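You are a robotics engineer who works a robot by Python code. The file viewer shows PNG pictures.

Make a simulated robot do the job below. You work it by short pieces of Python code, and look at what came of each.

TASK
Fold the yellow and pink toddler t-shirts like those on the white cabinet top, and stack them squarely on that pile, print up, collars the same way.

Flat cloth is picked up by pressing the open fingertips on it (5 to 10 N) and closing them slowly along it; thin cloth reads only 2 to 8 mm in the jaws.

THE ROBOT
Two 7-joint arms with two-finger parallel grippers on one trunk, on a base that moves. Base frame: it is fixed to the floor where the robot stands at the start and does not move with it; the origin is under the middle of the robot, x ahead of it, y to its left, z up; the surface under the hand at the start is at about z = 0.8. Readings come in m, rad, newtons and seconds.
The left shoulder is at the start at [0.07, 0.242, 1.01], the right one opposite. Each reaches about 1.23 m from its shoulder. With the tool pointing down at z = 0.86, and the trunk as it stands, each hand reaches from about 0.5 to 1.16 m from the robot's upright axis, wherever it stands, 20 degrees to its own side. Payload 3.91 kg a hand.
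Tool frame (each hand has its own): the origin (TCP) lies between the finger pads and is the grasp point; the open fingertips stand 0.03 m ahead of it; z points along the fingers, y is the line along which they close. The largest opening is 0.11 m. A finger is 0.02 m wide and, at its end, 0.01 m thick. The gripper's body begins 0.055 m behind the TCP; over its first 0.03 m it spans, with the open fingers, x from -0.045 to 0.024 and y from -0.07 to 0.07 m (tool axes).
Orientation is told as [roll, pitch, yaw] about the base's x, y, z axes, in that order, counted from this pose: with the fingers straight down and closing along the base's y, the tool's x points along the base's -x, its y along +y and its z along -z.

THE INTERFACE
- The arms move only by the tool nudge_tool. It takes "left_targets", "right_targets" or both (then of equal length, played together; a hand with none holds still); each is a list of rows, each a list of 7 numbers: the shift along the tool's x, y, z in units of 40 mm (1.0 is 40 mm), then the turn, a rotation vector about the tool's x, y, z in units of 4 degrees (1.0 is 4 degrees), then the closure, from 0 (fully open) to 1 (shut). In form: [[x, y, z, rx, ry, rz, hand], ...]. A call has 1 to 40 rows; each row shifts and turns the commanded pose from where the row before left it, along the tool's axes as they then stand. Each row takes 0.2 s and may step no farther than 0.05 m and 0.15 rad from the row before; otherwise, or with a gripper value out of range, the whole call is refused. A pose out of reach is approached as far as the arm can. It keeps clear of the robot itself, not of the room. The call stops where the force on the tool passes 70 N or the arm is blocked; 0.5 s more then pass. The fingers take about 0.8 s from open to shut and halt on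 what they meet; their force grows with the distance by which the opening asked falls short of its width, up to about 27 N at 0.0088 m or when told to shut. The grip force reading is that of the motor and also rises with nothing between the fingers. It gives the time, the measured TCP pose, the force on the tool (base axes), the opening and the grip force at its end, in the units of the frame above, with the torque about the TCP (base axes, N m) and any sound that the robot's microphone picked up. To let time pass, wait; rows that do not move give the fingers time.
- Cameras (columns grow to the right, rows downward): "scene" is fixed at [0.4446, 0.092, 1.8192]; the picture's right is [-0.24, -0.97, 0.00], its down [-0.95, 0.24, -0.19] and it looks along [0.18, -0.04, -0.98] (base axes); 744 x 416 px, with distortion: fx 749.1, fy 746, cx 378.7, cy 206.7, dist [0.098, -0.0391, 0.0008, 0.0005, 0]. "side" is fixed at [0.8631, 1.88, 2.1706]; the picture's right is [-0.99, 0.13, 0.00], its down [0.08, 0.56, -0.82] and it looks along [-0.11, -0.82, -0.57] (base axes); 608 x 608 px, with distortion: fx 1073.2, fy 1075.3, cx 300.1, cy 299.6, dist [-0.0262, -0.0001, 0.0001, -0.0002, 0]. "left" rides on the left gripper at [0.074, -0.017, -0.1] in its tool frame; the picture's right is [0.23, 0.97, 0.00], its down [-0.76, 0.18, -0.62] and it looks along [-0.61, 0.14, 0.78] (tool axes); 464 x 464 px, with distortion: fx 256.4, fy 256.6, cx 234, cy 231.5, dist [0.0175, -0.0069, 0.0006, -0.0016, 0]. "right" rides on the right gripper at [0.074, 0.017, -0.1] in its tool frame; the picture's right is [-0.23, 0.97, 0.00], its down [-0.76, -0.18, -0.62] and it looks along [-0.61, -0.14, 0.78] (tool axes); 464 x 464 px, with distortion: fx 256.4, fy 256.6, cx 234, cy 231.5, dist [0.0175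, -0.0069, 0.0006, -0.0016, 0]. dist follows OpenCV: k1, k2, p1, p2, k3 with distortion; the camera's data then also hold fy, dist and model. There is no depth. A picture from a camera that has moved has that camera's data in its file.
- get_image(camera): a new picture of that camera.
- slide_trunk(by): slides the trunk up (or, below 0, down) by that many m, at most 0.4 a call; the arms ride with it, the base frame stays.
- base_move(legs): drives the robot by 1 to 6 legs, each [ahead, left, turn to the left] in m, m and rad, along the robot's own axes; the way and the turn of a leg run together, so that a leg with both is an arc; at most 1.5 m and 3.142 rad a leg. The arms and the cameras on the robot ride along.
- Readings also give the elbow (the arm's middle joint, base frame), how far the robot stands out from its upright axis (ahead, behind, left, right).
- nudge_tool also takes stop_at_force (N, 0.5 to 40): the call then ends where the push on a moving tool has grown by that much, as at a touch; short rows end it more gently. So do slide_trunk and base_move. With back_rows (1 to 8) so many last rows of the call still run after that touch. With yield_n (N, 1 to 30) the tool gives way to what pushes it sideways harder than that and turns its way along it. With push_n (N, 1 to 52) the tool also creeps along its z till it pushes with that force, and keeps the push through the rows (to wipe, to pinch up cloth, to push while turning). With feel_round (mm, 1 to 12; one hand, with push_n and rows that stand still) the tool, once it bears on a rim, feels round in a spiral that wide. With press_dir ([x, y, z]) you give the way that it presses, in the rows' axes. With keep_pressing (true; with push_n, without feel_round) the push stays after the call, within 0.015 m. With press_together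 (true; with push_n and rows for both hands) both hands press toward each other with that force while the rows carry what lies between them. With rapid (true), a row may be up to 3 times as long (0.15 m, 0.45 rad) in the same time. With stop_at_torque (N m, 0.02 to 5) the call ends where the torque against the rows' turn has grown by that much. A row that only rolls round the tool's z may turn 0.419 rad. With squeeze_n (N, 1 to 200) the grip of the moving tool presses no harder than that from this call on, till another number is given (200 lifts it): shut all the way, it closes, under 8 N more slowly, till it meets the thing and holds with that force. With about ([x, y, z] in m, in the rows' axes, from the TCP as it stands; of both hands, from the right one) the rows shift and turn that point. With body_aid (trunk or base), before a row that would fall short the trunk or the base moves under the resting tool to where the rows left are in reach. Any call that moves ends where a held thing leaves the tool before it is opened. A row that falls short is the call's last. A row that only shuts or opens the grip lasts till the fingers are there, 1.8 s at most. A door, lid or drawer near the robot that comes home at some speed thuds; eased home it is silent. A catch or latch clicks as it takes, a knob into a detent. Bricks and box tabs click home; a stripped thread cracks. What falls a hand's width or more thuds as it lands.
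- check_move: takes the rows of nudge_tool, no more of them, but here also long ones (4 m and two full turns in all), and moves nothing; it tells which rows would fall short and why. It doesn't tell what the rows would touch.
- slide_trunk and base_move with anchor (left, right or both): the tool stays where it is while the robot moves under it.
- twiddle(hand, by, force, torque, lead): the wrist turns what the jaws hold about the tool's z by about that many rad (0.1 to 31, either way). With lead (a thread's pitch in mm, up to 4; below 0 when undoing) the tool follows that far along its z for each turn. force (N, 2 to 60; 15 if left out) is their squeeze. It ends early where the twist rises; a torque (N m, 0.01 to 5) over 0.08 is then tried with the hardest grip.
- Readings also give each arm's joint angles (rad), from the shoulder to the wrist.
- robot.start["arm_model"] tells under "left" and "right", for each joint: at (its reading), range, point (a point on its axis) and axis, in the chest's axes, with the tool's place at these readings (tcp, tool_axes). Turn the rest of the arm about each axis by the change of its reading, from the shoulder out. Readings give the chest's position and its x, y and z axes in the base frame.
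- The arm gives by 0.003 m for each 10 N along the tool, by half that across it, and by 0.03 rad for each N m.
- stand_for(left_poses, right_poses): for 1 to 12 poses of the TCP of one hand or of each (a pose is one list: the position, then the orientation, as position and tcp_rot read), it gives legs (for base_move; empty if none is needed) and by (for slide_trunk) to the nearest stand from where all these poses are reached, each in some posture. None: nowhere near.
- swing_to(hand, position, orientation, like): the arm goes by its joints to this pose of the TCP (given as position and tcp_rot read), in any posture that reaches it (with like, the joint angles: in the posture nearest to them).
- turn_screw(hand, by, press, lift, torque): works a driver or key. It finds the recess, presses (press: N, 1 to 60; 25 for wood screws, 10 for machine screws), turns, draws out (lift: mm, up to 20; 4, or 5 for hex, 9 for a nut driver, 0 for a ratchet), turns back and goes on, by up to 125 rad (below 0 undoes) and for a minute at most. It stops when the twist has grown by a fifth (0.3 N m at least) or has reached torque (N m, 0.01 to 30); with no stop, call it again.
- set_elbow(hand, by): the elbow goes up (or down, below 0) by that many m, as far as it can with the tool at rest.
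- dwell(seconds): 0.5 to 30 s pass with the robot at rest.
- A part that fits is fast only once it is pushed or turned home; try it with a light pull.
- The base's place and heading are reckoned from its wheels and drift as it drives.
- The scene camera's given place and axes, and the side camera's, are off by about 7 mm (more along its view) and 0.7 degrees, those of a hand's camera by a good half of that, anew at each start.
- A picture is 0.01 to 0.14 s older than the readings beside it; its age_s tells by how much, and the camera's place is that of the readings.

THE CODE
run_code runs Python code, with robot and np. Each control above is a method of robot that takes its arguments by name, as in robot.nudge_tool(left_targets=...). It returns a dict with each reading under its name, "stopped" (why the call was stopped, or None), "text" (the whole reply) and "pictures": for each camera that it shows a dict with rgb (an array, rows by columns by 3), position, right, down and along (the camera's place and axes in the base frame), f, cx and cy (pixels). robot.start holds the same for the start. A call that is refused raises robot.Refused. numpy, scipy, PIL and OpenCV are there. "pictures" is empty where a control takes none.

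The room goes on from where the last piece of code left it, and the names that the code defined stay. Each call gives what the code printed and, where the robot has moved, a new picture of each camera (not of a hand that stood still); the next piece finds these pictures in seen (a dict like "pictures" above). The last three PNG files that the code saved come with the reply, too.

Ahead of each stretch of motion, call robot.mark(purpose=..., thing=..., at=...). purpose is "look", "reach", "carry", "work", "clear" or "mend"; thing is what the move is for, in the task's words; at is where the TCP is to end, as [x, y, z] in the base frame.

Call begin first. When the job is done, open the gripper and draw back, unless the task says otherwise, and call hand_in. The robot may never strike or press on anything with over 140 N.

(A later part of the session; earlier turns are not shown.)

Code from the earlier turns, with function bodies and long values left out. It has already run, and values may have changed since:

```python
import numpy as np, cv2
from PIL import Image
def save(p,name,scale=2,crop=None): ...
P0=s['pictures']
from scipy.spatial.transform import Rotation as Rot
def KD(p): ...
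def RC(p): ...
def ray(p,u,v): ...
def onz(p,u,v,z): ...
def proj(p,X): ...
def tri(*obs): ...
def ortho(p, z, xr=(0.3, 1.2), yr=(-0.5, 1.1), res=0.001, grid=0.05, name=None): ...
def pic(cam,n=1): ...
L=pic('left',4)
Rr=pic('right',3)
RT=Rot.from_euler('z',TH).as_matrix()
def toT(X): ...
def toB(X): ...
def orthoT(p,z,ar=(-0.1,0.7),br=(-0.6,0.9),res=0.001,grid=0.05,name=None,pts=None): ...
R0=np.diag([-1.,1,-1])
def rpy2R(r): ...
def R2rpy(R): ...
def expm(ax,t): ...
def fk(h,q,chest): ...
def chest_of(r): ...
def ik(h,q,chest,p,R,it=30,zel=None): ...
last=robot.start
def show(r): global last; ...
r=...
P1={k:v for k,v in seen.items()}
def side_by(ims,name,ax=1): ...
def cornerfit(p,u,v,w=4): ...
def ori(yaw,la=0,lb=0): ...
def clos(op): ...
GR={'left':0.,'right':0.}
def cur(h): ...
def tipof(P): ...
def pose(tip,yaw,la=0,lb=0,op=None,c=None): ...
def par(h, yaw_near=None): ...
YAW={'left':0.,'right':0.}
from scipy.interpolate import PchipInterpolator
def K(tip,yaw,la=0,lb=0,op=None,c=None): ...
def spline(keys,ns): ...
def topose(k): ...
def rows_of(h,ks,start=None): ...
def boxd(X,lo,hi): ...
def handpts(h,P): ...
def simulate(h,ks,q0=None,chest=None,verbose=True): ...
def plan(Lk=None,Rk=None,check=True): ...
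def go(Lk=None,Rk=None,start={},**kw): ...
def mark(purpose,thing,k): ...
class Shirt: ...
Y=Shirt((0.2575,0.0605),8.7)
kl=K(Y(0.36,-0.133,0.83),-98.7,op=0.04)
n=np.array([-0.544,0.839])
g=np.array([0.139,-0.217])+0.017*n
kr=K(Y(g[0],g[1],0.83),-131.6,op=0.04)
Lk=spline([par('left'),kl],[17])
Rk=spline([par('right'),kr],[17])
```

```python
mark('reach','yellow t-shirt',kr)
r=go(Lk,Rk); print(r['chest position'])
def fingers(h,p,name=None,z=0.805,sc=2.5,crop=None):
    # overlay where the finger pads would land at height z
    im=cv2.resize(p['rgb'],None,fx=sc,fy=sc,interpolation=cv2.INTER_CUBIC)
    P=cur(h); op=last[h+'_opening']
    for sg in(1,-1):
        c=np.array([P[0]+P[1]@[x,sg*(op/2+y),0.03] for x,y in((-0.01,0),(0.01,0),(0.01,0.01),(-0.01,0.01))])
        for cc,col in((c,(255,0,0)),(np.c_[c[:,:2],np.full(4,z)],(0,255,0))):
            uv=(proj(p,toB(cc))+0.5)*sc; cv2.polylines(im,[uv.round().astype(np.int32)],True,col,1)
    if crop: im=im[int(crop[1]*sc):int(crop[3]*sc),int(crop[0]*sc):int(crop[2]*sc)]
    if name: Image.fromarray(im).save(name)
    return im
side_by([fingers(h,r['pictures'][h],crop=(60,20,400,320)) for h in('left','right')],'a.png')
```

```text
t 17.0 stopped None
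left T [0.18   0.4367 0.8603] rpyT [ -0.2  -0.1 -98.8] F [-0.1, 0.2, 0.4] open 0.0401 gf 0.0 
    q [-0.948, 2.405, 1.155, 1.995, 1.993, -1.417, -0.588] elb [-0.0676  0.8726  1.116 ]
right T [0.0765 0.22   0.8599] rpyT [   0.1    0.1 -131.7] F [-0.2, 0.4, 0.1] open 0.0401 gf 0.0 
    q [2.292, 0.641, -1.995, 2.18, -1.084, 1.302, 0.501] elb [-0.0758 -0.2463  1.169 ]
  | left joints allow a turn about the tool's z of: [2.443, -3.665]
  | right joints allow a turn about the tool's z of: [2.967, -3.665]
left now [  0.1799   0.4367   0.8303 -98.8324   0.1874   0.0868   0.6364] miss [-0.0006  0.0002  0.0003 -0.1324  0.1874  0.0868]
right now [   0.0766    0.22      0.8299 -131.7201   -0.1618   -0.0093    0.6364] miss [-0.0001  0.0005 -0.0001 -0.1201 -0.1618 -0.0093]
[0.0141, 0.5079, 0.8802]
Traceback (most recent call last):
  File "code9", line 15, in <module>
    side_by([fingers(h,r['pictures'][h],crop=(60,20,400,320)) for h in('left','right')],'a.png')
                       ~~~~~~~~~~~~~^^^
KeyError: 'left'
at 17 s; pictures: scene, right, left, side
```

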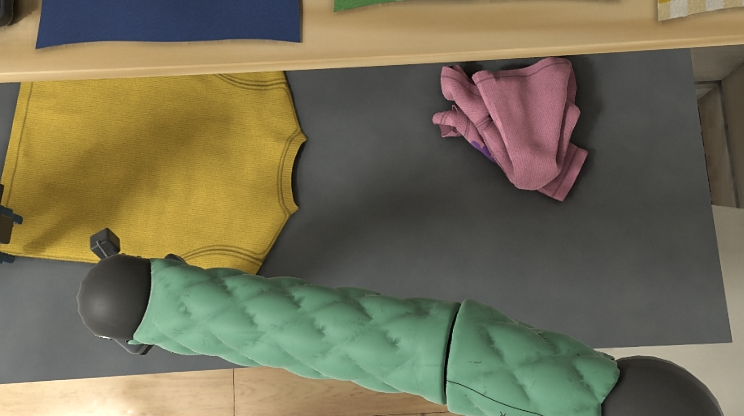

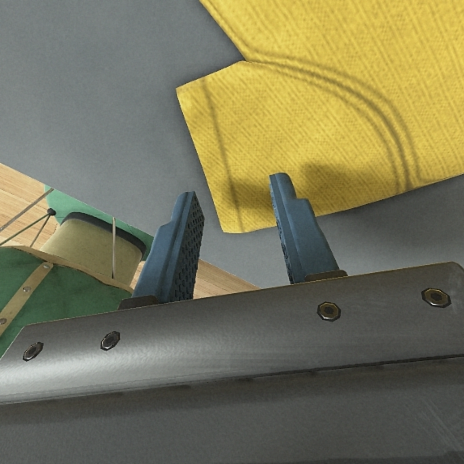

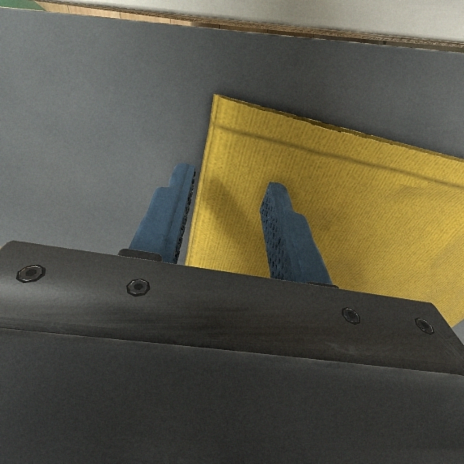

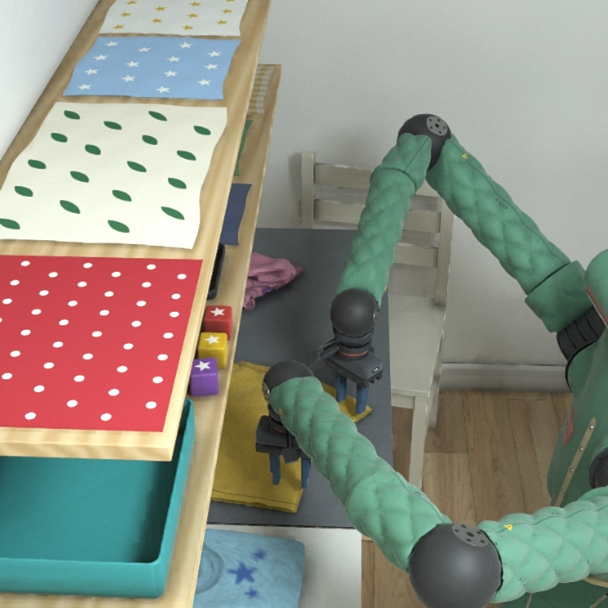

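```python
P2=dict(seen)
side_by([fingers(h,seen[h],crop=(60,20,400,320)) for h in('left','right')],'a.png')
side_by([orthoT(seen['left'],0.805,(0.1,0.3),(0.35,0.52),0.0003,0.02),orthoT(seen['right'],0.805,(-0.02,0.18),(0.1,0.32),0.0003,0.02)],'b.png')
```

```text
at 17 s; pictures: a.png, b.png
```

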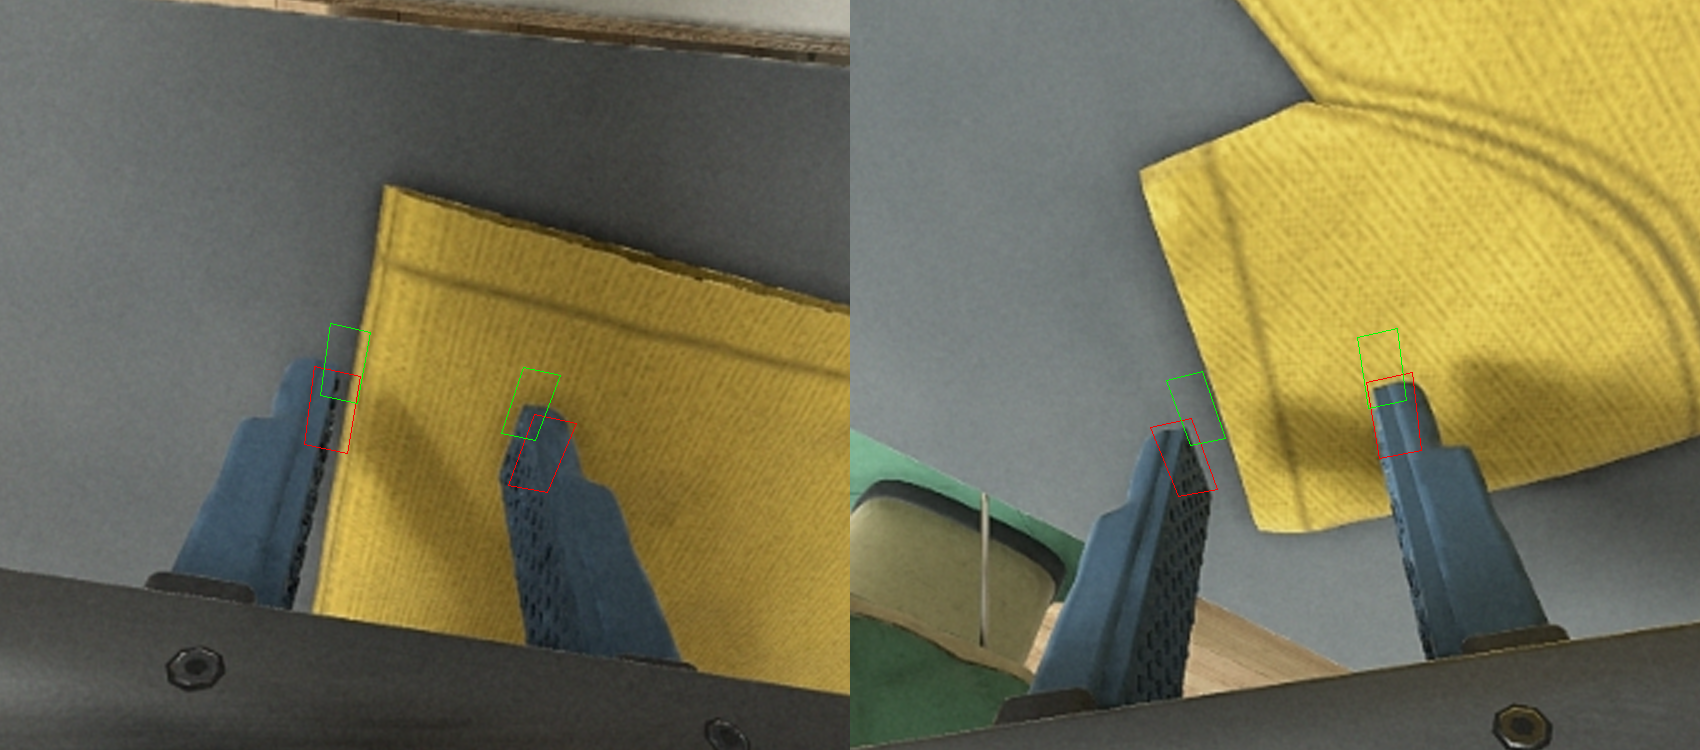

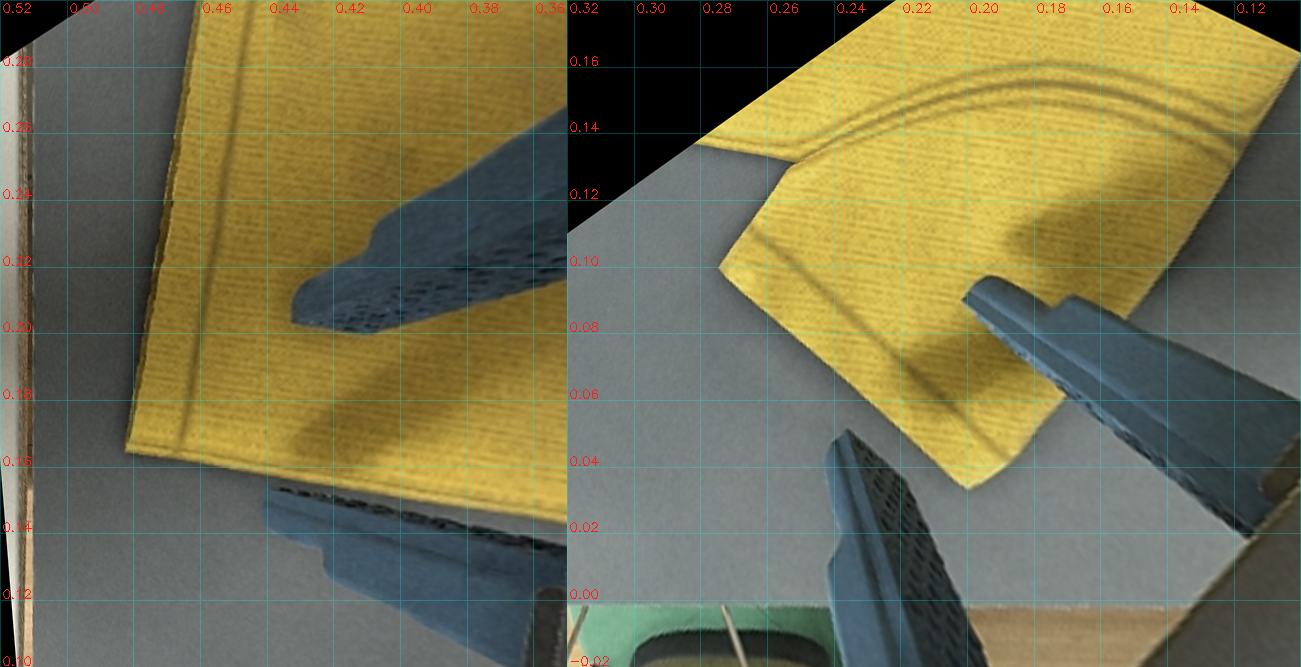

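```python
def zoom(p,u,v,w=24,sc=8,gam=0.7):
    im=p['rgb']; u0,v0=int(u)-w,int(v)-w
    pad=np.pad(im,((60,60),(60,60),(0,0)))[v0+60:v0+60+2*w,u0+60:u0+60+2*w]
    z=cv2.resize((255*(pad/255.)**gam).astype(np.uint8),None,fx=sc,fy=sc,interpolation=cv2.INTER_CUBIC)
    for k in range(u0,u0+2*w):
        if k%10==0: x=int((k-u0+0.5)*sc); cv2.line(z,(x,0),(x,8),(255,0,0),1); cv2.putText(z,str(k),(x-12,20),0,0.4,(255,0,0),1)
    for k in range(v0,v0+2*w):
        if k%10==0: y=int((k-v0+0.5)*sc); cv2.line(z,(0,y),(8,y),(255,0,0),1); cv2.putText(z,str(k),(10,y+4),0,0.4,(255,0,0),1)
    for a in range(u0,u0+2*w):
        for b in range(v0,v0+2*w):
            if a%10==0 and b%10==0: cv2.circle(z,(int((a-u0+0.5)*sc),int((b-v0+0.5)*sc)),1,(255,0,0),-1)
    return z
L2=pic('left',3);R2=pic('right',3)
side_by([np.concatenate([zoom(L,122,166,28,7),zoom(L,324,208,28,7),zoom(L2,190,180,28,7),zoom(L2,268,197,28,7)],1),
 np.concatenate([zoom(Rr,138,218,28,7),zoom(Rr,342,175,28,7),zoom(R2,195,205,28,7),zoom(R2,276,190,28,7)],1)],'a.png',0)
for h,p,op in(('left',L2,0.11),('left',L2,0.04),('right',R2,0.11),('right',R2,0.04)):
    P=cur(h); print(h,op,proj(p,toB([P[0]+P[1]@[x,sg*op/2,0.03] for sg in(-1,1) for x in(0.01,-0.01)])).round(1).tolist())
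```

```text
left 0.11 [[137.4, 155.6], [137.5, 188.5], [329.8, 197.3], [315.5, 223.8]]
left 0.04 [[203.5, 170.0], [198.3, 200.6], [273.1, 185.1], [262.7, 213.4]]
right 0.11 [[139.0, 198.7], [153.3, 225.3], [332.0, 158.2], [331.7, 190.9]]
right 0.04 [[196.1, 186.8], [206.4, 215.1], [266.0, 172.2], [271.0, 202.6]]
at 17 s; pictures: a.png
```

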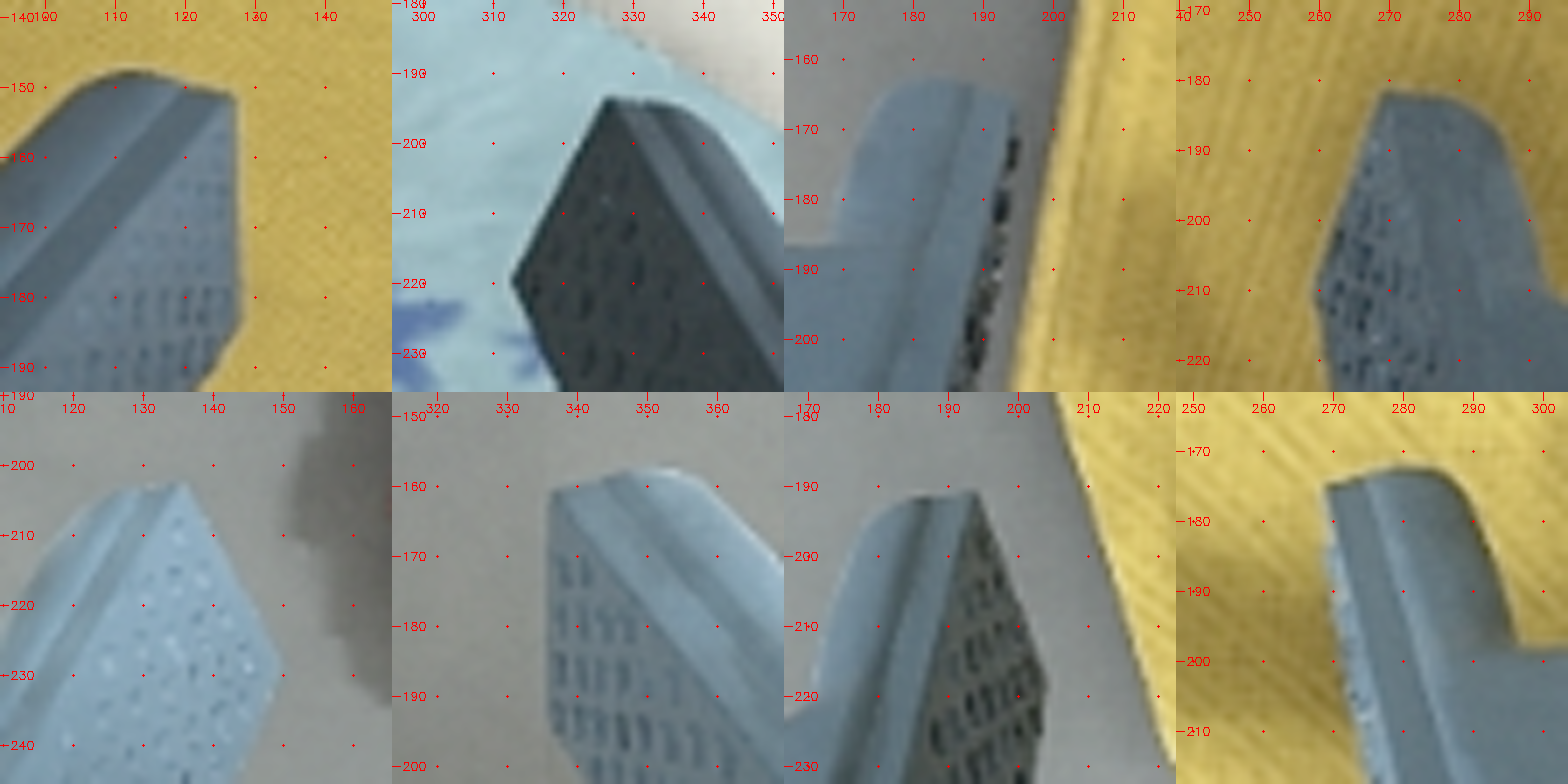

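```python
from scipy.optimize import least_squares
CAL={k:np.zeros(6) for k in('left','right','scene','side')}
def fix(p,cam,c=None,odo=None):
    c=CAL[cam] if c is None else c
    R=RC(p).T; q=dict(p); pos=np.array(p['position'])+R@c[3:]; R=R@Rot.from_rotvec(c[:3]).as_matrix()
    if odo is not None:
        Rz=Rot.from_euler('z',odo[2]).as_matrix(); pos=Rz@(pos-[0.7,0.3,0])+[0.7+odo[0],0.3+odo[1],0]; R=Rz@R
    q['position']=pos; q['right'],q['down'],q['along']=R[:,0],R[:,1],R[:,2]; return q
FO={'left':[(0.11,-1,0.01,127.2,151.3),(0.11,-1,-0.01,128,184.5),(0.11,1,0.01,326.2,193.3),(0.11,1,-0.01,312.4,219.8),(0.04,-1,0.01,195,166),(0.04,1,0.01,269,181.5),(0.04,1,-0.01,259,210.5)],
'right':[(0.11,-1,0.01,136.2,202.3),(0.11,-1,-0.01,150,229),(0.11,1,0.01,336,160.7),(0.11,1,-0.01,336,194),(0.04,-1,0.01,194,190.7),(0.04,-1,-0.01,204.2,219),(0.04,1,0.01,269,174.7)]}
V={'L0':('left',P0['left'],1),'R0':('right',P0['right'],1),'L1':('left',P1['left'],0),'R1':('right',P1['right'],0),'L2':('left',L2,0),'R2':('right',R2,0),'S':('scene',P1['scene'],0),'D':('side',P0['side'],0)}
OB={'hem':[('L0',222,147),('L1',225.5,187.3),('L2',215,94),('D',296,512)],
'tip':[('R1',231.2,109.8),('R2',223.5,232),('S',202,340.4),('D',371.5,410)],
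'low':[('R1',304,152),('R2',176.5,88.5),('S',144.5,293.7),('L0',82,24),('L1',16.5,23.5)],
'pit':[('R1',289,178),('R2',246,60.5),('S',162.5,269.5),('L0',63,45),('D',321,427)],
'tcL':[('L0',297,25.3),('L1',337.5,24.8),('D',394,530)],
'tcR':[('S',732,342),('D',386,231)],
'cab':[('L0',277.4,77.2),('L1',303.8,98),('D',361,530)],
'neck':[('S',298.5,208),('R0',390,134),('R1',176,244)]}
ims=[]
for k,ob in OB.items():
    row=[]
    for v,u,w in ob:
        pp=V[v][1] if v!='S' else P0['scene']
        z=zoom(pp,u,w,10,10,0.9); cv2.circle(z,(int((u-int(u)+10.5)*10),int((w-int(w)+10.5)*10)),3,(0,0,255),1); cv2.putText(z,k+v,(60,190),0,0.5,(255,0,255),1); row.append(z)
    while len(row)<5: row.append(np.zeros_like(z))
    ims.append(np.concatenate(row,0))
side_by(ims,'a.png')
TP={h:(np.array(last[h+'_position']),rpy2R(last[h+'_tcp_rot'])) for h in('left','right')}
names=list(OB); X0=np.array([onz(V[OB[k][0][0]][1],*OB[k][0][1:],0.803) for k in names])
def res(x):
    c={k:x[6*i:6*i+6] for i,k in enumerate(('left','right','scene','side'))}; odo=x[24:27]; gap=x[27]; X=x[28:].reshape(-1,3); e=[]
    for h,p in(('left',L2),('right',R2)):
        q=fix(p,h,c[h])
        for op,sg,xx,u,v in FO[h]: e+=list((proj(q,TP[h][0]+TP[h][1]@[xx,sg*(op+gap)/2,0.03])[0]-[u,v])/0.7)
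    for k,Xk in zip(names,X):
        for v,u,w in OB[k]:
            cam,p,od=V[v]; e+=list((proj(fix(p,cam,c[cam],odo if od else None),Xk)[0]-[u,w])/1.0)
        e.append((Xk[2]-(0.8 if k[:2] in('tc','ca') else 0.804))/0.005)
    for k in c:
        s=1 if k in('scene','side') else 0.55
        e+=list(c[k][:3]/(0.009*s))+list(c[k][3:]/(0.007*s))
    e+=list(odo/[0.01,0.01,0.01])
    return np.array(e)
sol=least_squares(res,np.r_[np.zeros(28),X0.ravel()],loss='soft_l1',x_scale=0.01)
x=sol.x
for i,k in enumerate(('left','right','scene','side')): CAL[k]=x[6*i:6*i+6]; print(k,CAL[k])
print('odo',x[24:27],'gap',x[27]); ODO0=x[24:27]
for k,Xk in zip(names,x[28:].reshape(-1,3)): print(k,toT(Xk))
print(sol.fun.round(1))
```

```text
left [-0.0086  0.0031  0.0029  0.0029  0.0007  0.0013]
right [ 0.0031 -0.0026 -0.0018  0.0003 -0.0018  0.0026]
scene [-0.0038 -0.0012  0.0006 -0.0013  0.0028  0.006 ]
side [-0.0023  0.0008 -0.0004 -0.0004  0.003  -0.003 ]
odo [-0.004   0.0081  0.0015] gap 0.0021741324229941584
hem [0.1692 0.4797 0.8039]
tip [0.0352 0.2006 0.8042]
low [0.1006 0.2742 0.8056]
pit [0.1316 0.2522 0.8031]
tcL [-0.0022  0.5068  0.7986]
tcR [-0.0036 -0.4917  0.7978]
cab [0.054  0.5115 0.8001]
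neck [0.2057 0.0682 0.8025]
[-0.  -0.6  0.3 -0.   0.3  0.5 -0.3  1.1 -0.4 -0.8  0.3 -0.   0.  -0.5
 -0.3  0.1  1.   0.1  0.5  0.2 -0.4 -0.  -0.1 -0.4  0.4 -0.2 -0.2  0.3
  0.5 -0.2  0.2  0.2 -0.1  0.3 -0.7  0.5 -0.   0.2 -0.3  0.4  0.2 -0.2
 -0.2  0.1  0.3  0.  -0.3 -0.2 -0.2  0.7  0.5  0.   0.2  0.3  0.1  1.1
  0.3 -1.2 -0.3 -0.3 -0.8 -0.   0.2 -0.9 -0.5  0.3 -0.3 -0.2  0.3  0.2
 -0.1 -0.1 -0.  -0.2 -0.3 -0.1  0.  -0.  -0.3 -0.4 -0.  -0.  -0.   0.1
  0.3  0.   0.  -0.2  0.1  0.1  0.4 -0.3 -0.2 -0.3 -1.7  0.6  0.6  0.8
  0.2  0.3  0.6 -0.5 -0.4  0.1 -0.5  0.7 -0.4 -0.1  0.1 -0.2  0.4  0.9
 -0.3  0.1 -0.  -0.1  0.4 -0.4 -0.4  0.8  0.2]
at 17 s; pictures: a.png
```

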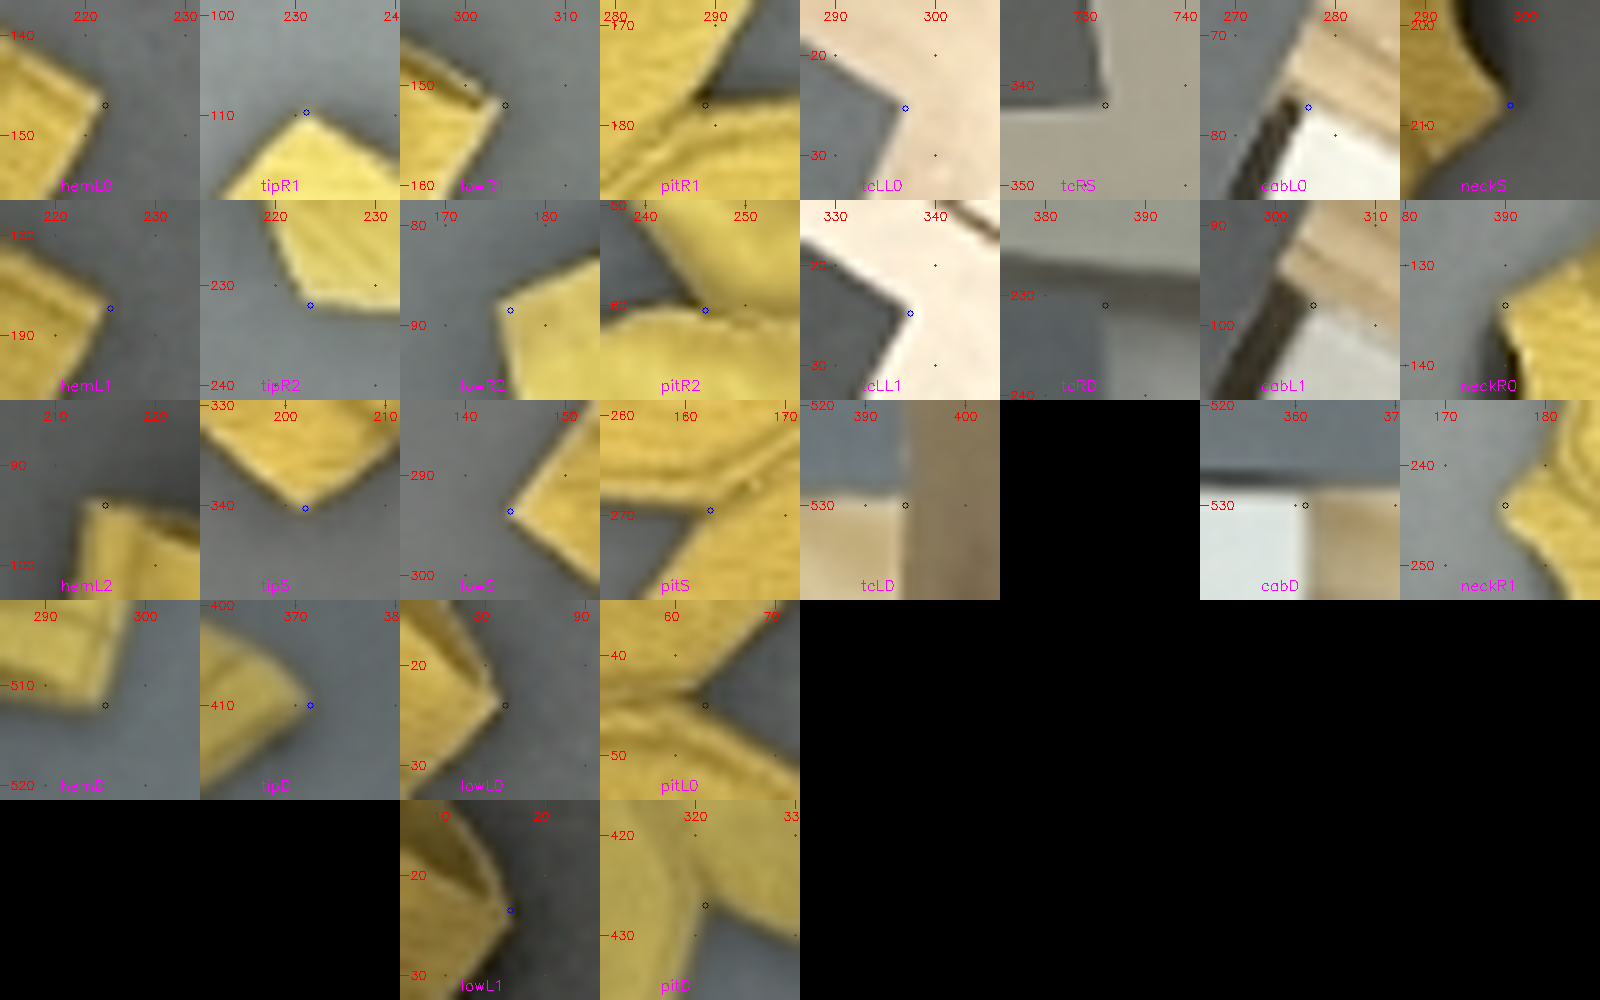

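```python
def pic(cam,n=1):
    ps=[robot.get_image(camera=cam)['pictures'][cam] for i in range(n)]
    p=dict(ps[-1])
    if n>1: p['rgb']=np.mean([q['rgb'].astype(float) for q in ps],0).round().astype(np.uint8)
    return fix(p,cam)
def sn(cam): return fix(seen[cam],cam)
Y=Shirt((0.255,0.060),9.0)
kl=K(Y(0.374,-0.134,0.811),-99,op=0.04)
g=np.array([0.138,-0.218])+0.016*n
kr=K(Y(g[0],g[1],0.811),-131.9,op=0.04)
mark('reach','yellow t-shirt',kr)
r=go(spline([par('left'),kl],[3]),spline([par('right'),kr],[3]))
def hold(h,n): return np.array([par(h)]*n)
r=go(hold('left',7),hold('right',7),push_n=7)
```

```text
t 18.0 stopped None
left T [0.1815 0.4505 0.8406] rpyT [  0.2  -0.1 -98.9] F [0.0, 0.0, 0.2] open 0.0401 gf 0.1 
    q [-0.958, 2.382, 1.133, 2.012, 1.958, -1.395, -0.597] elb [-0.0704  0.8822  1.107 ]
right T [0.0726 0.2195 0.8407] rpyT [   0.1    0.1 -131.7] F [-0.2, 0.0, 0.0] open 0.0401 gf 0.1 
    q [2.281, 0.639, -2.018, 2.201, -1.11, 1.272, 0.517] elb [-0.0718 -0.2455  1.165 ]
  | left joints allow a turn about the tool's z of: [2.443, -3.665]
  | right joints allow a turn about the tool's z of: [2.793, -3.665]
left now [  0.1816   0.4505   0.8106 -98.9467  -0.152    0.1399   0.6364] miss [ 0.0004  0.0001 -0.0004  0.0533 -0.152   0.1399]
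right now [   0.0727    0.2195    0.8107 -131.6628   -0.1618   -0.0094    0.6364] miss [-0.0004 -0.0002 -0.0003  0.2372 -0.1618 -0.0094]
t 19.6 stopped None
left T [0.1811 0.4505 0.8313] rpyT [  0.6  -0.1 -98.8] F [0.3, 0.8, 7.9] open 0.0401 gf 0.4 
    q [-0.965, 2.382, 1.122, 2.019, 1.943, -1.377, -0.59] elb [-0.0694  0.8824  1.105 ]
right T [0.0731 0.2194 0.8321] rpyT [   0.1   -0.1 -131.7] F [0.1, 0.9, 7.9] open 0.0401 gf 0.0 
    q [2.267, 0.635, -2.025, 2.203, -1.122, 1.267, 0.52] elb [-0.0669 -0.2446  1.161 ]
  | left joints allow a turn about the tool's z of: [2.443, -3.665]
  | right joints allow a turn about the tool's z of: [2.793, -3.665]
left now [  0.1814   0.4504   0.8013 -98.8317  -0.5486   0.2012   0.6364] miss [-0.0002 -0.0001 -0.0093  0.115  -0.3966  0.0613]
right now [   0.0731    0.2193    0.8021 -131.6626   -0.0094    0.1618    0.6364] miss [ 0.0004 -0.0002 -0.0086  0.0002  0.1523  0.1712]
at 20 s; pictures: scene, right, left, side
```

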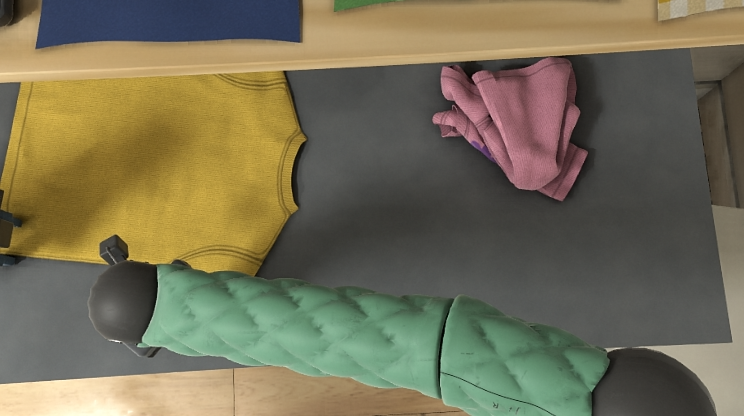

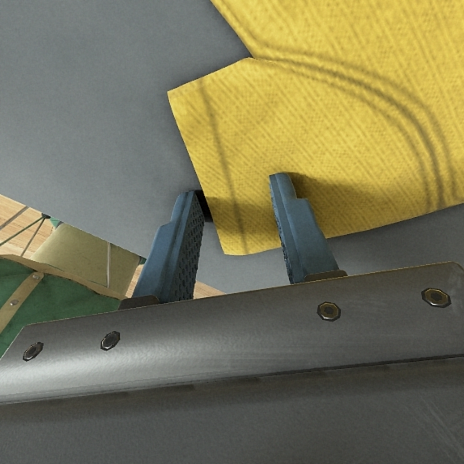

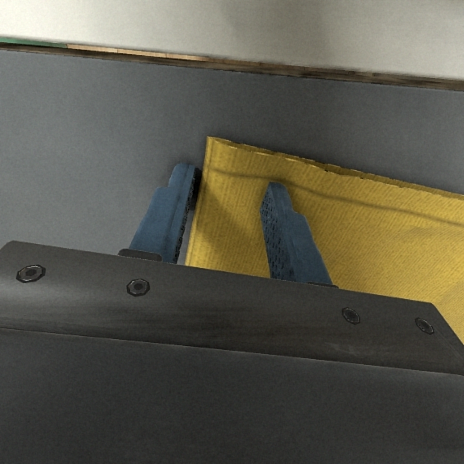

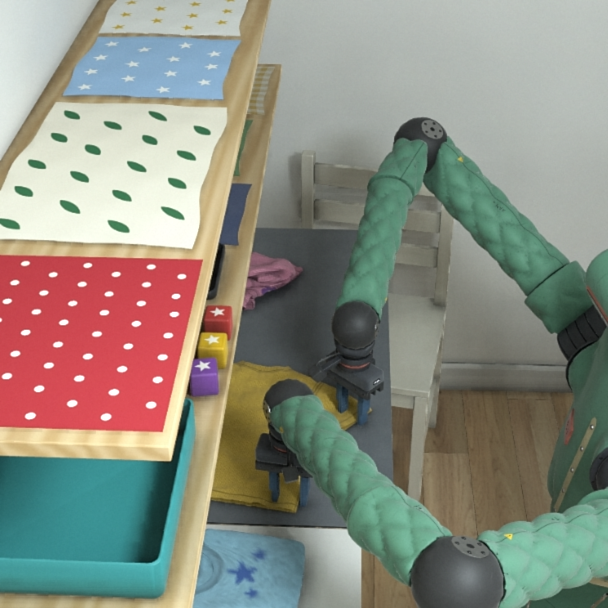

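```python
def pinch(sgn,n=8,push=7,share=0.85,extra=2):
    kw={}
    for h,s in sgn.items():
        op=last[h+'_opening']; rows=[]
        for i in range(1,n+1): rows.append([0,s*share*op/2/n/0.04,0,0,0,0,clos(op*(1-i/n))])
        rows+=[[0,0,0,0,0,0,1.0]]*extra; kw[h+'_targets']=rows; GR[h]=1.
    r=robot.nudge_tool(push_n=push,**kw); show(r)
    for h in sgn: print(h,par(h))
    return r
mark('work','yellow t-shirt',par('right'))
r=pinch({'left':1,'right':1})
def close_ups(hs=('left','right'),crop=(110,60,360,310),sc=3.4,name='a.png'):
    ims=[]
    for h in hs:
        im=pic(h,2)['rgb'][crop[1]:crop[3],crop[0]:crop[2]]; ims.append(cv2.resize((255*(im/255.)**0.8).astype(np.uint8),None,fx=sc,fy=sc,interpolation=cv2.INTER_CUBIC))
    side_by(ims,name)
close_ups()
```

```text
t 21.9 stopped None
left T [0.1966 0.4477 0.8316] rpyT [  0.3  -0.1 -98.9] F [-3.1, 1.6, 7.0] open 0.0043 gf 4.1 
    q [-0.974, 2.403, 1.119, 1.979, 1.95, -1.379, -0.614] elb [-0.0617  0.8737  1.105 ]
right T [0.0847 0.2094 0.8324] rpyT [  -0.2   -0.3 -131.9] F [-1.8, 2.6, 6.7] open 0.0034 gf 27.1 
    q [2.26, 0.653, -2.028, 2.182, -1.122, 1.281, 0.492] elb [-0.0695 -0.2522  1.155 ]
  | left joints allow a turn about the tool's z of: [2.443, -3.665]
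  | right joints allow a turn about the tool's z of: [2.793, -3.491]
left [  0.1967   0.4476   0.8016 -98.9465  -0.2652   0.1577   1.    ]
right [   0.0846    0.2093    0.8024 -131.9496    0.3193    0.0982    1.    ]
at 22 s; pictures: scene, right, left, side, a.png
```

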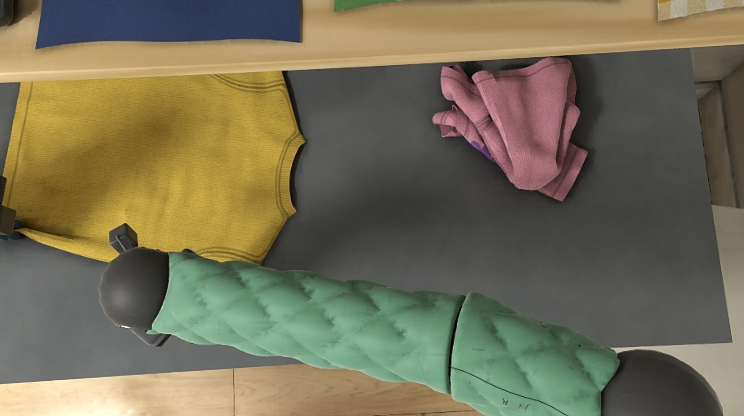

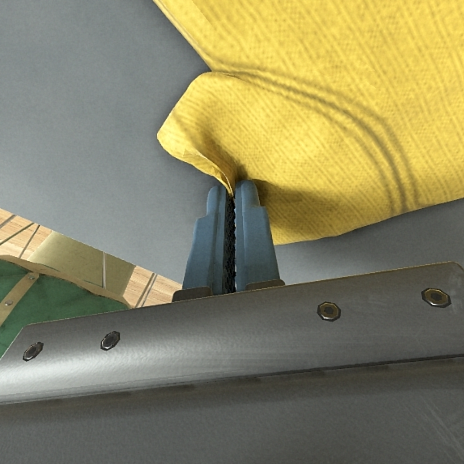

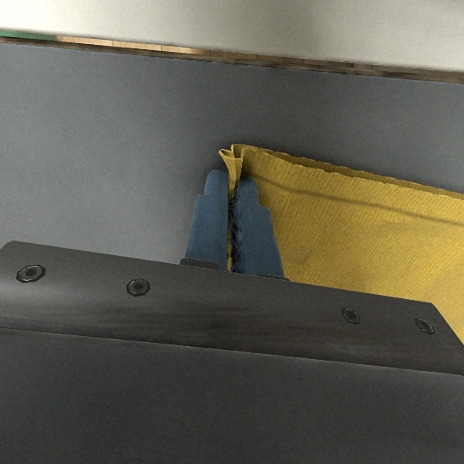

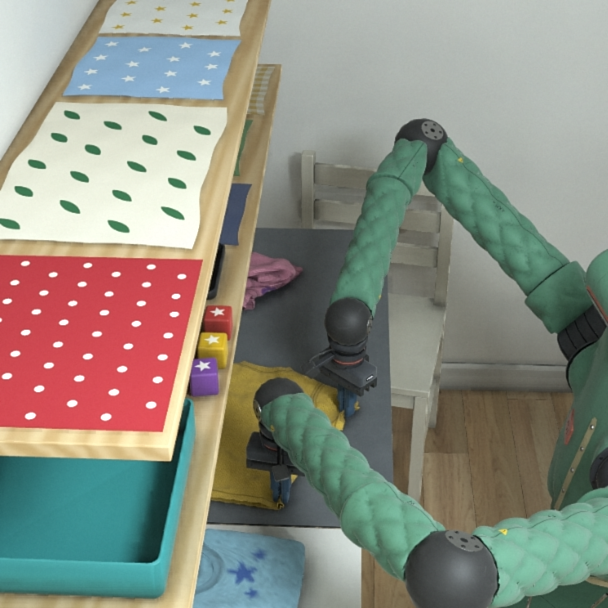

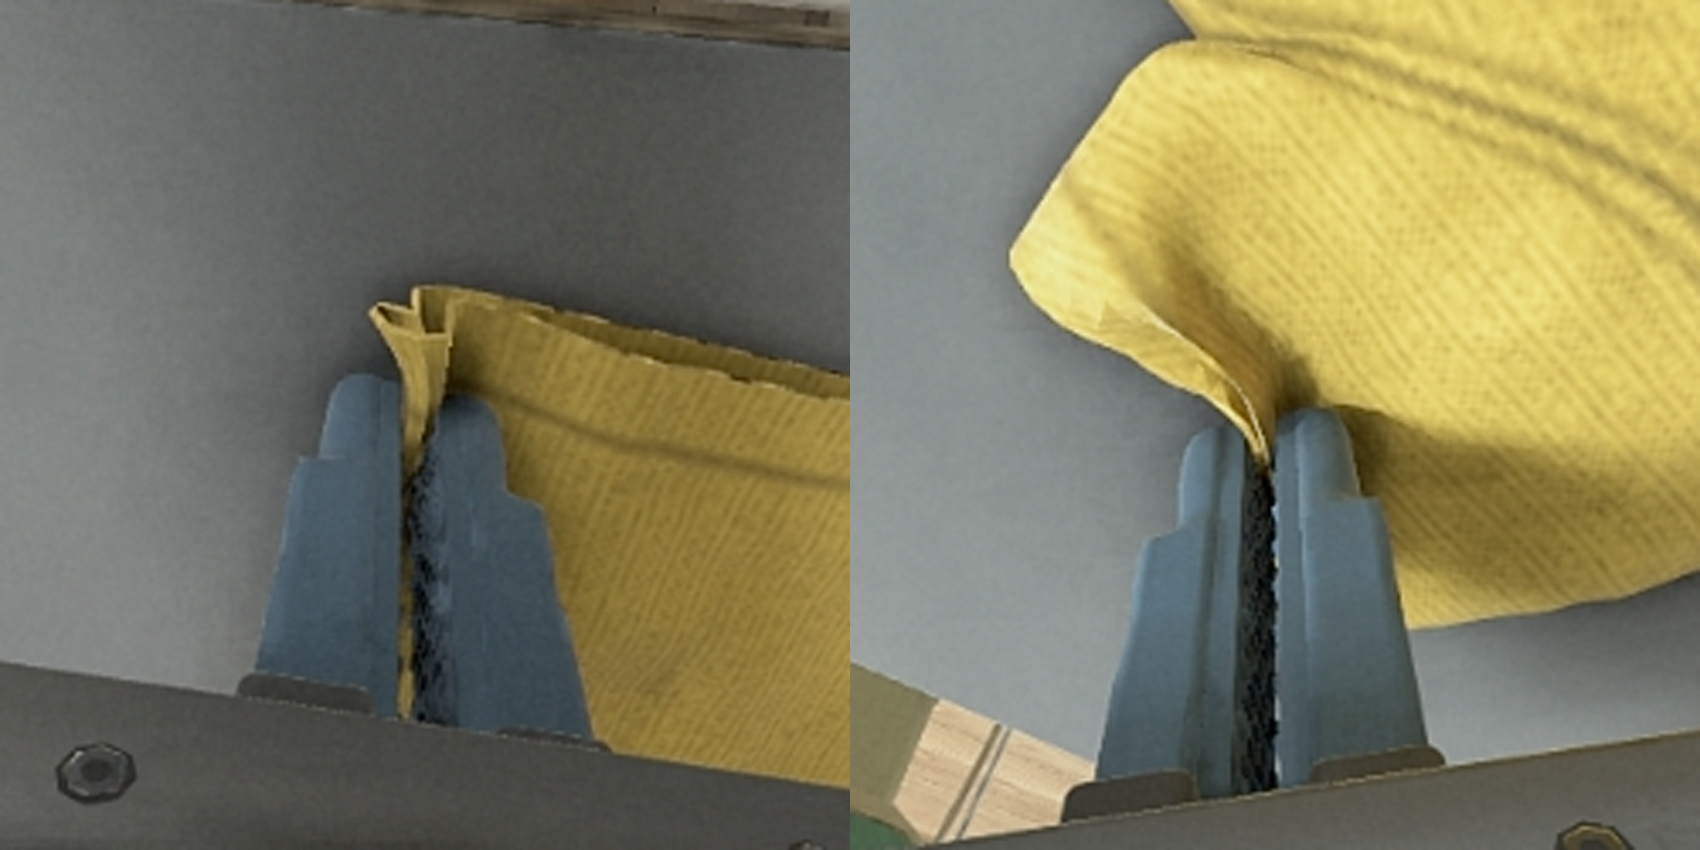

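```python
def arc(k0,k1,H,n,ease=True):
    # fold path: half ellipse from k0 to k1, orientation blending on the way
    out=[]
    for i in range(1,n+1):
        t=i/n; u=(t if not ease else 0.5*t+0.5*(3*t*t-2*t**3)); ph=np.pi*u; f=(1-np.cos(ph))/2
        k=k0+(k1-k0)*u; k[:3]=k0[:3]+(k1[:3]-k0[:3])*f; k[2]+=H*np.sin(ph); k[6]=k1[6]; out.append(k)
    return np.array(out)
Y=Shirt((0.251,0.062),9.3)
l0,r0=par('left'),par('right'); print(Y.inv(l0),Y.inv(r0))
WM=0.087
sl,wl=Y.inv(l0); sr,wr=Y.inv(r0)
kl=K(Y(sl,-2*WM-wl+0.002,0.816),-99.3,la=30,lb=-4.9,c=1)
kr=K(Y(sr,-2*WM-wr,0.818),-68,la=26,lb=10,c=1)
Lk=arc(l0,kl,0.02,16);Rk=arc(r0,kr,0.075,16)
print(kl,kr)
plan(Lk,Rk);
```

```text
[ 0.3718 -0.1159] [ 0.1185 -0.1881]
[  0.2557   0.4379   0.816  -99.3     30.      -4.9      1.    ] [  0.284    0.1767   0.818  -68.      26.      10.       1.    ]
left 16 rows; max step 0.009 m 0.042 rad
left shelf 0.077 (row 9) table 0.061 ikerr 0.0534 q [-1.13  2.55  1.17  1.52  2.29 -1.82 -0.83] elbow [0.01 0.81 1.07]
right 16 rows; max step 0.026 m 0.095 rad
right shelf 0.031 (row 8) table 0.066 ikerr 0.0000 q [ 1.94  0.45 -1.89  1.44 -0.97  1.89 -1.02] elbow [ 0.05 -0.16  1.05]
hand-hand 0.079 (row 15)
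left hand would fall short: row 13, 14, 15 (row 13: joint 1, 2 at its end (1 is at the shoulder); short by 0.004 m and 0.017 rad; another posture of the arm reaches the last pose; with body_aid the robot looks for a place from which the rows are in reach)
at 22 s; pictures: scene, side
```

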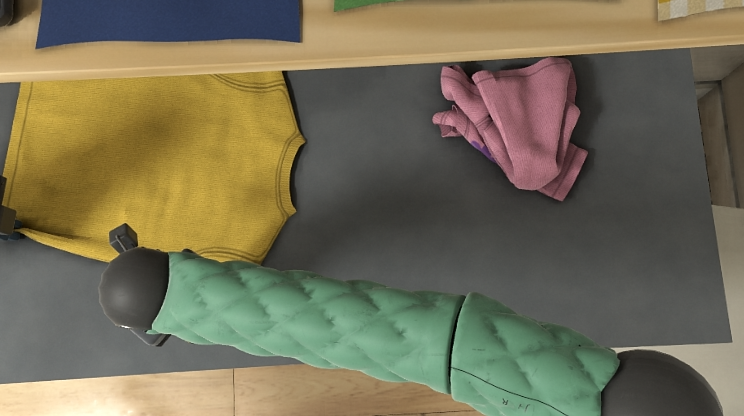

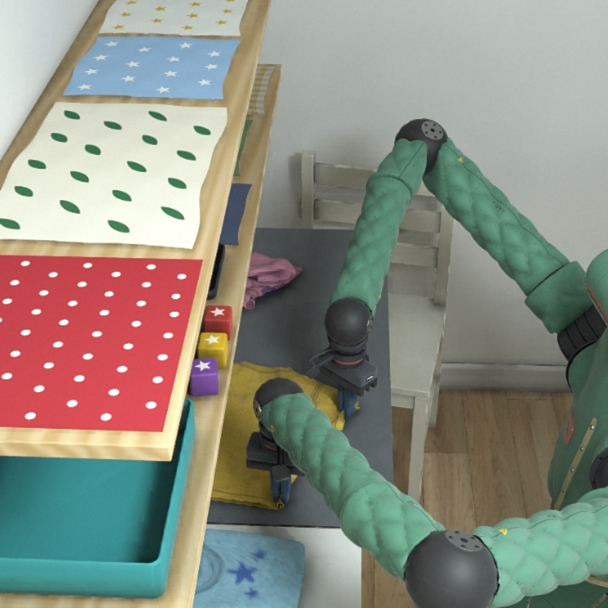

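```python
for la,lb in((30,5),(30,9),(27,5),(33,12)):
    kl=K(Y(sl,-2*WM-wl+0.002,0.817),-99.3,la=la,lb=lb,c=1)
    Lk=arc(l0,kl,0.02,16); print(la,lb); plan(Lk,None)
```

```text
30 5
left 16 rows; max step 0.009 m 0.042 rad
left shelf 0.080 (row 8) table 0.059 ikerr 0.0080 q [-1.13  2.55  1.15  1.53  2.39 -1.71 -0.89] elbow [0.01 0.81 1.07]
every row is in reach
30 9
left 16 rows; max step 0.009 m 0.043 rad
left shelf 0.082 (row 8) table 0.058 ikerr 0.0001 q [-1.13  2.53  1.14  1.54  2.43 -1.67 -0.92] elbow [0.01 0.81 1.06]
every row is in reach
27 5
left 16 rows; max step 0.009 m 0.038 rad
left shelf 0.079 (row 8) table 0.064 ikerr 0.0001 q [-1.13  2.54  1.16  1.56  2.35 -1.68 -0.88] elbow [0.01 0.81 1.07]
every row is in reach
33 12
left 16 rows; max step 0.009 m 0.048 rad
left shelf 0.084 (row 7) table 0.052 ikerr 0.0001 q [-1.13  2.54  1.12  1.51  2.5  -1.67 -0.95] elbow [0.01 0.81 1.06]
every row is in reach
at 22 s; pictures: scene, side
```

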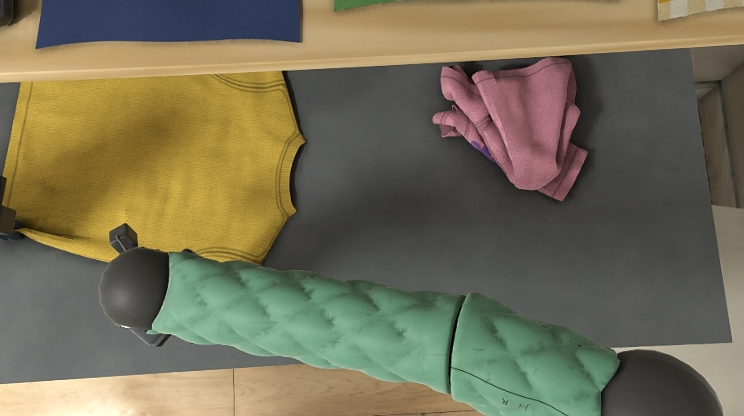

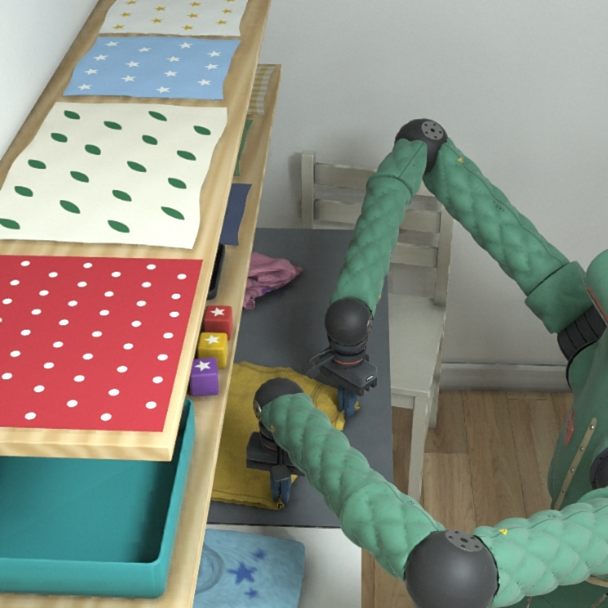

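```python
kl=K(Y(sl,-2*WM-wl+0.002,0.817),-99.3,la=30,lb=7,c=1)
Lk=arc(l0,kl,0.02,16)
mark('work','yellow t-shirt',kr)
r=go(Lk,Rk)
close_ups(crop=(40,0,440,330),sc=2.2)
```

```text
t 25.7 stopped None
left T [0.2713 0.4412 0.8397] rpyT [-28.8 -10.9 -96.3] F [0.1, -0.2, -0.1] open 0.0041 gf 3.2 
    q [-1.1, 2.543, 1.117, 1.562, 2.419, -1.67, -0.894] elb [0.0019 0.8114 1.078 ]
right T [0.2981 0.1816 0.8427] rpyT [-27.6   0.3 -68.1] F [0.4, 0.5, -0.2] open 0.0031 gf 26.7 
    q [1.995, 0.454, -1.957, 1.468, -0.93, 1.841, -1.03] elb [ 0.0357 -0.1571  1.075 ]
  | left joints allow a turn about the tool's z of: [2.094, -3.84]
  | right joints allow a turn about the tool's z of: [4.363, -1.92]
left now [  0.2563   0.4378   0.8139 -99.1162  29.8996   6.7018   1.    ] miss [ 0.0006 -0.0001 -0.0031  0.1838 -0.1004 -0.2982]
right now [  0.2851   0.1765   0.8161 -68.0513  25.726   10.046    1.    ] miss [ 0.0011 -0.0002 -0.0019 -0.0513 -0.274   0.046 ]
at 26 s; pictures: scene, right, left, side, a.png
```

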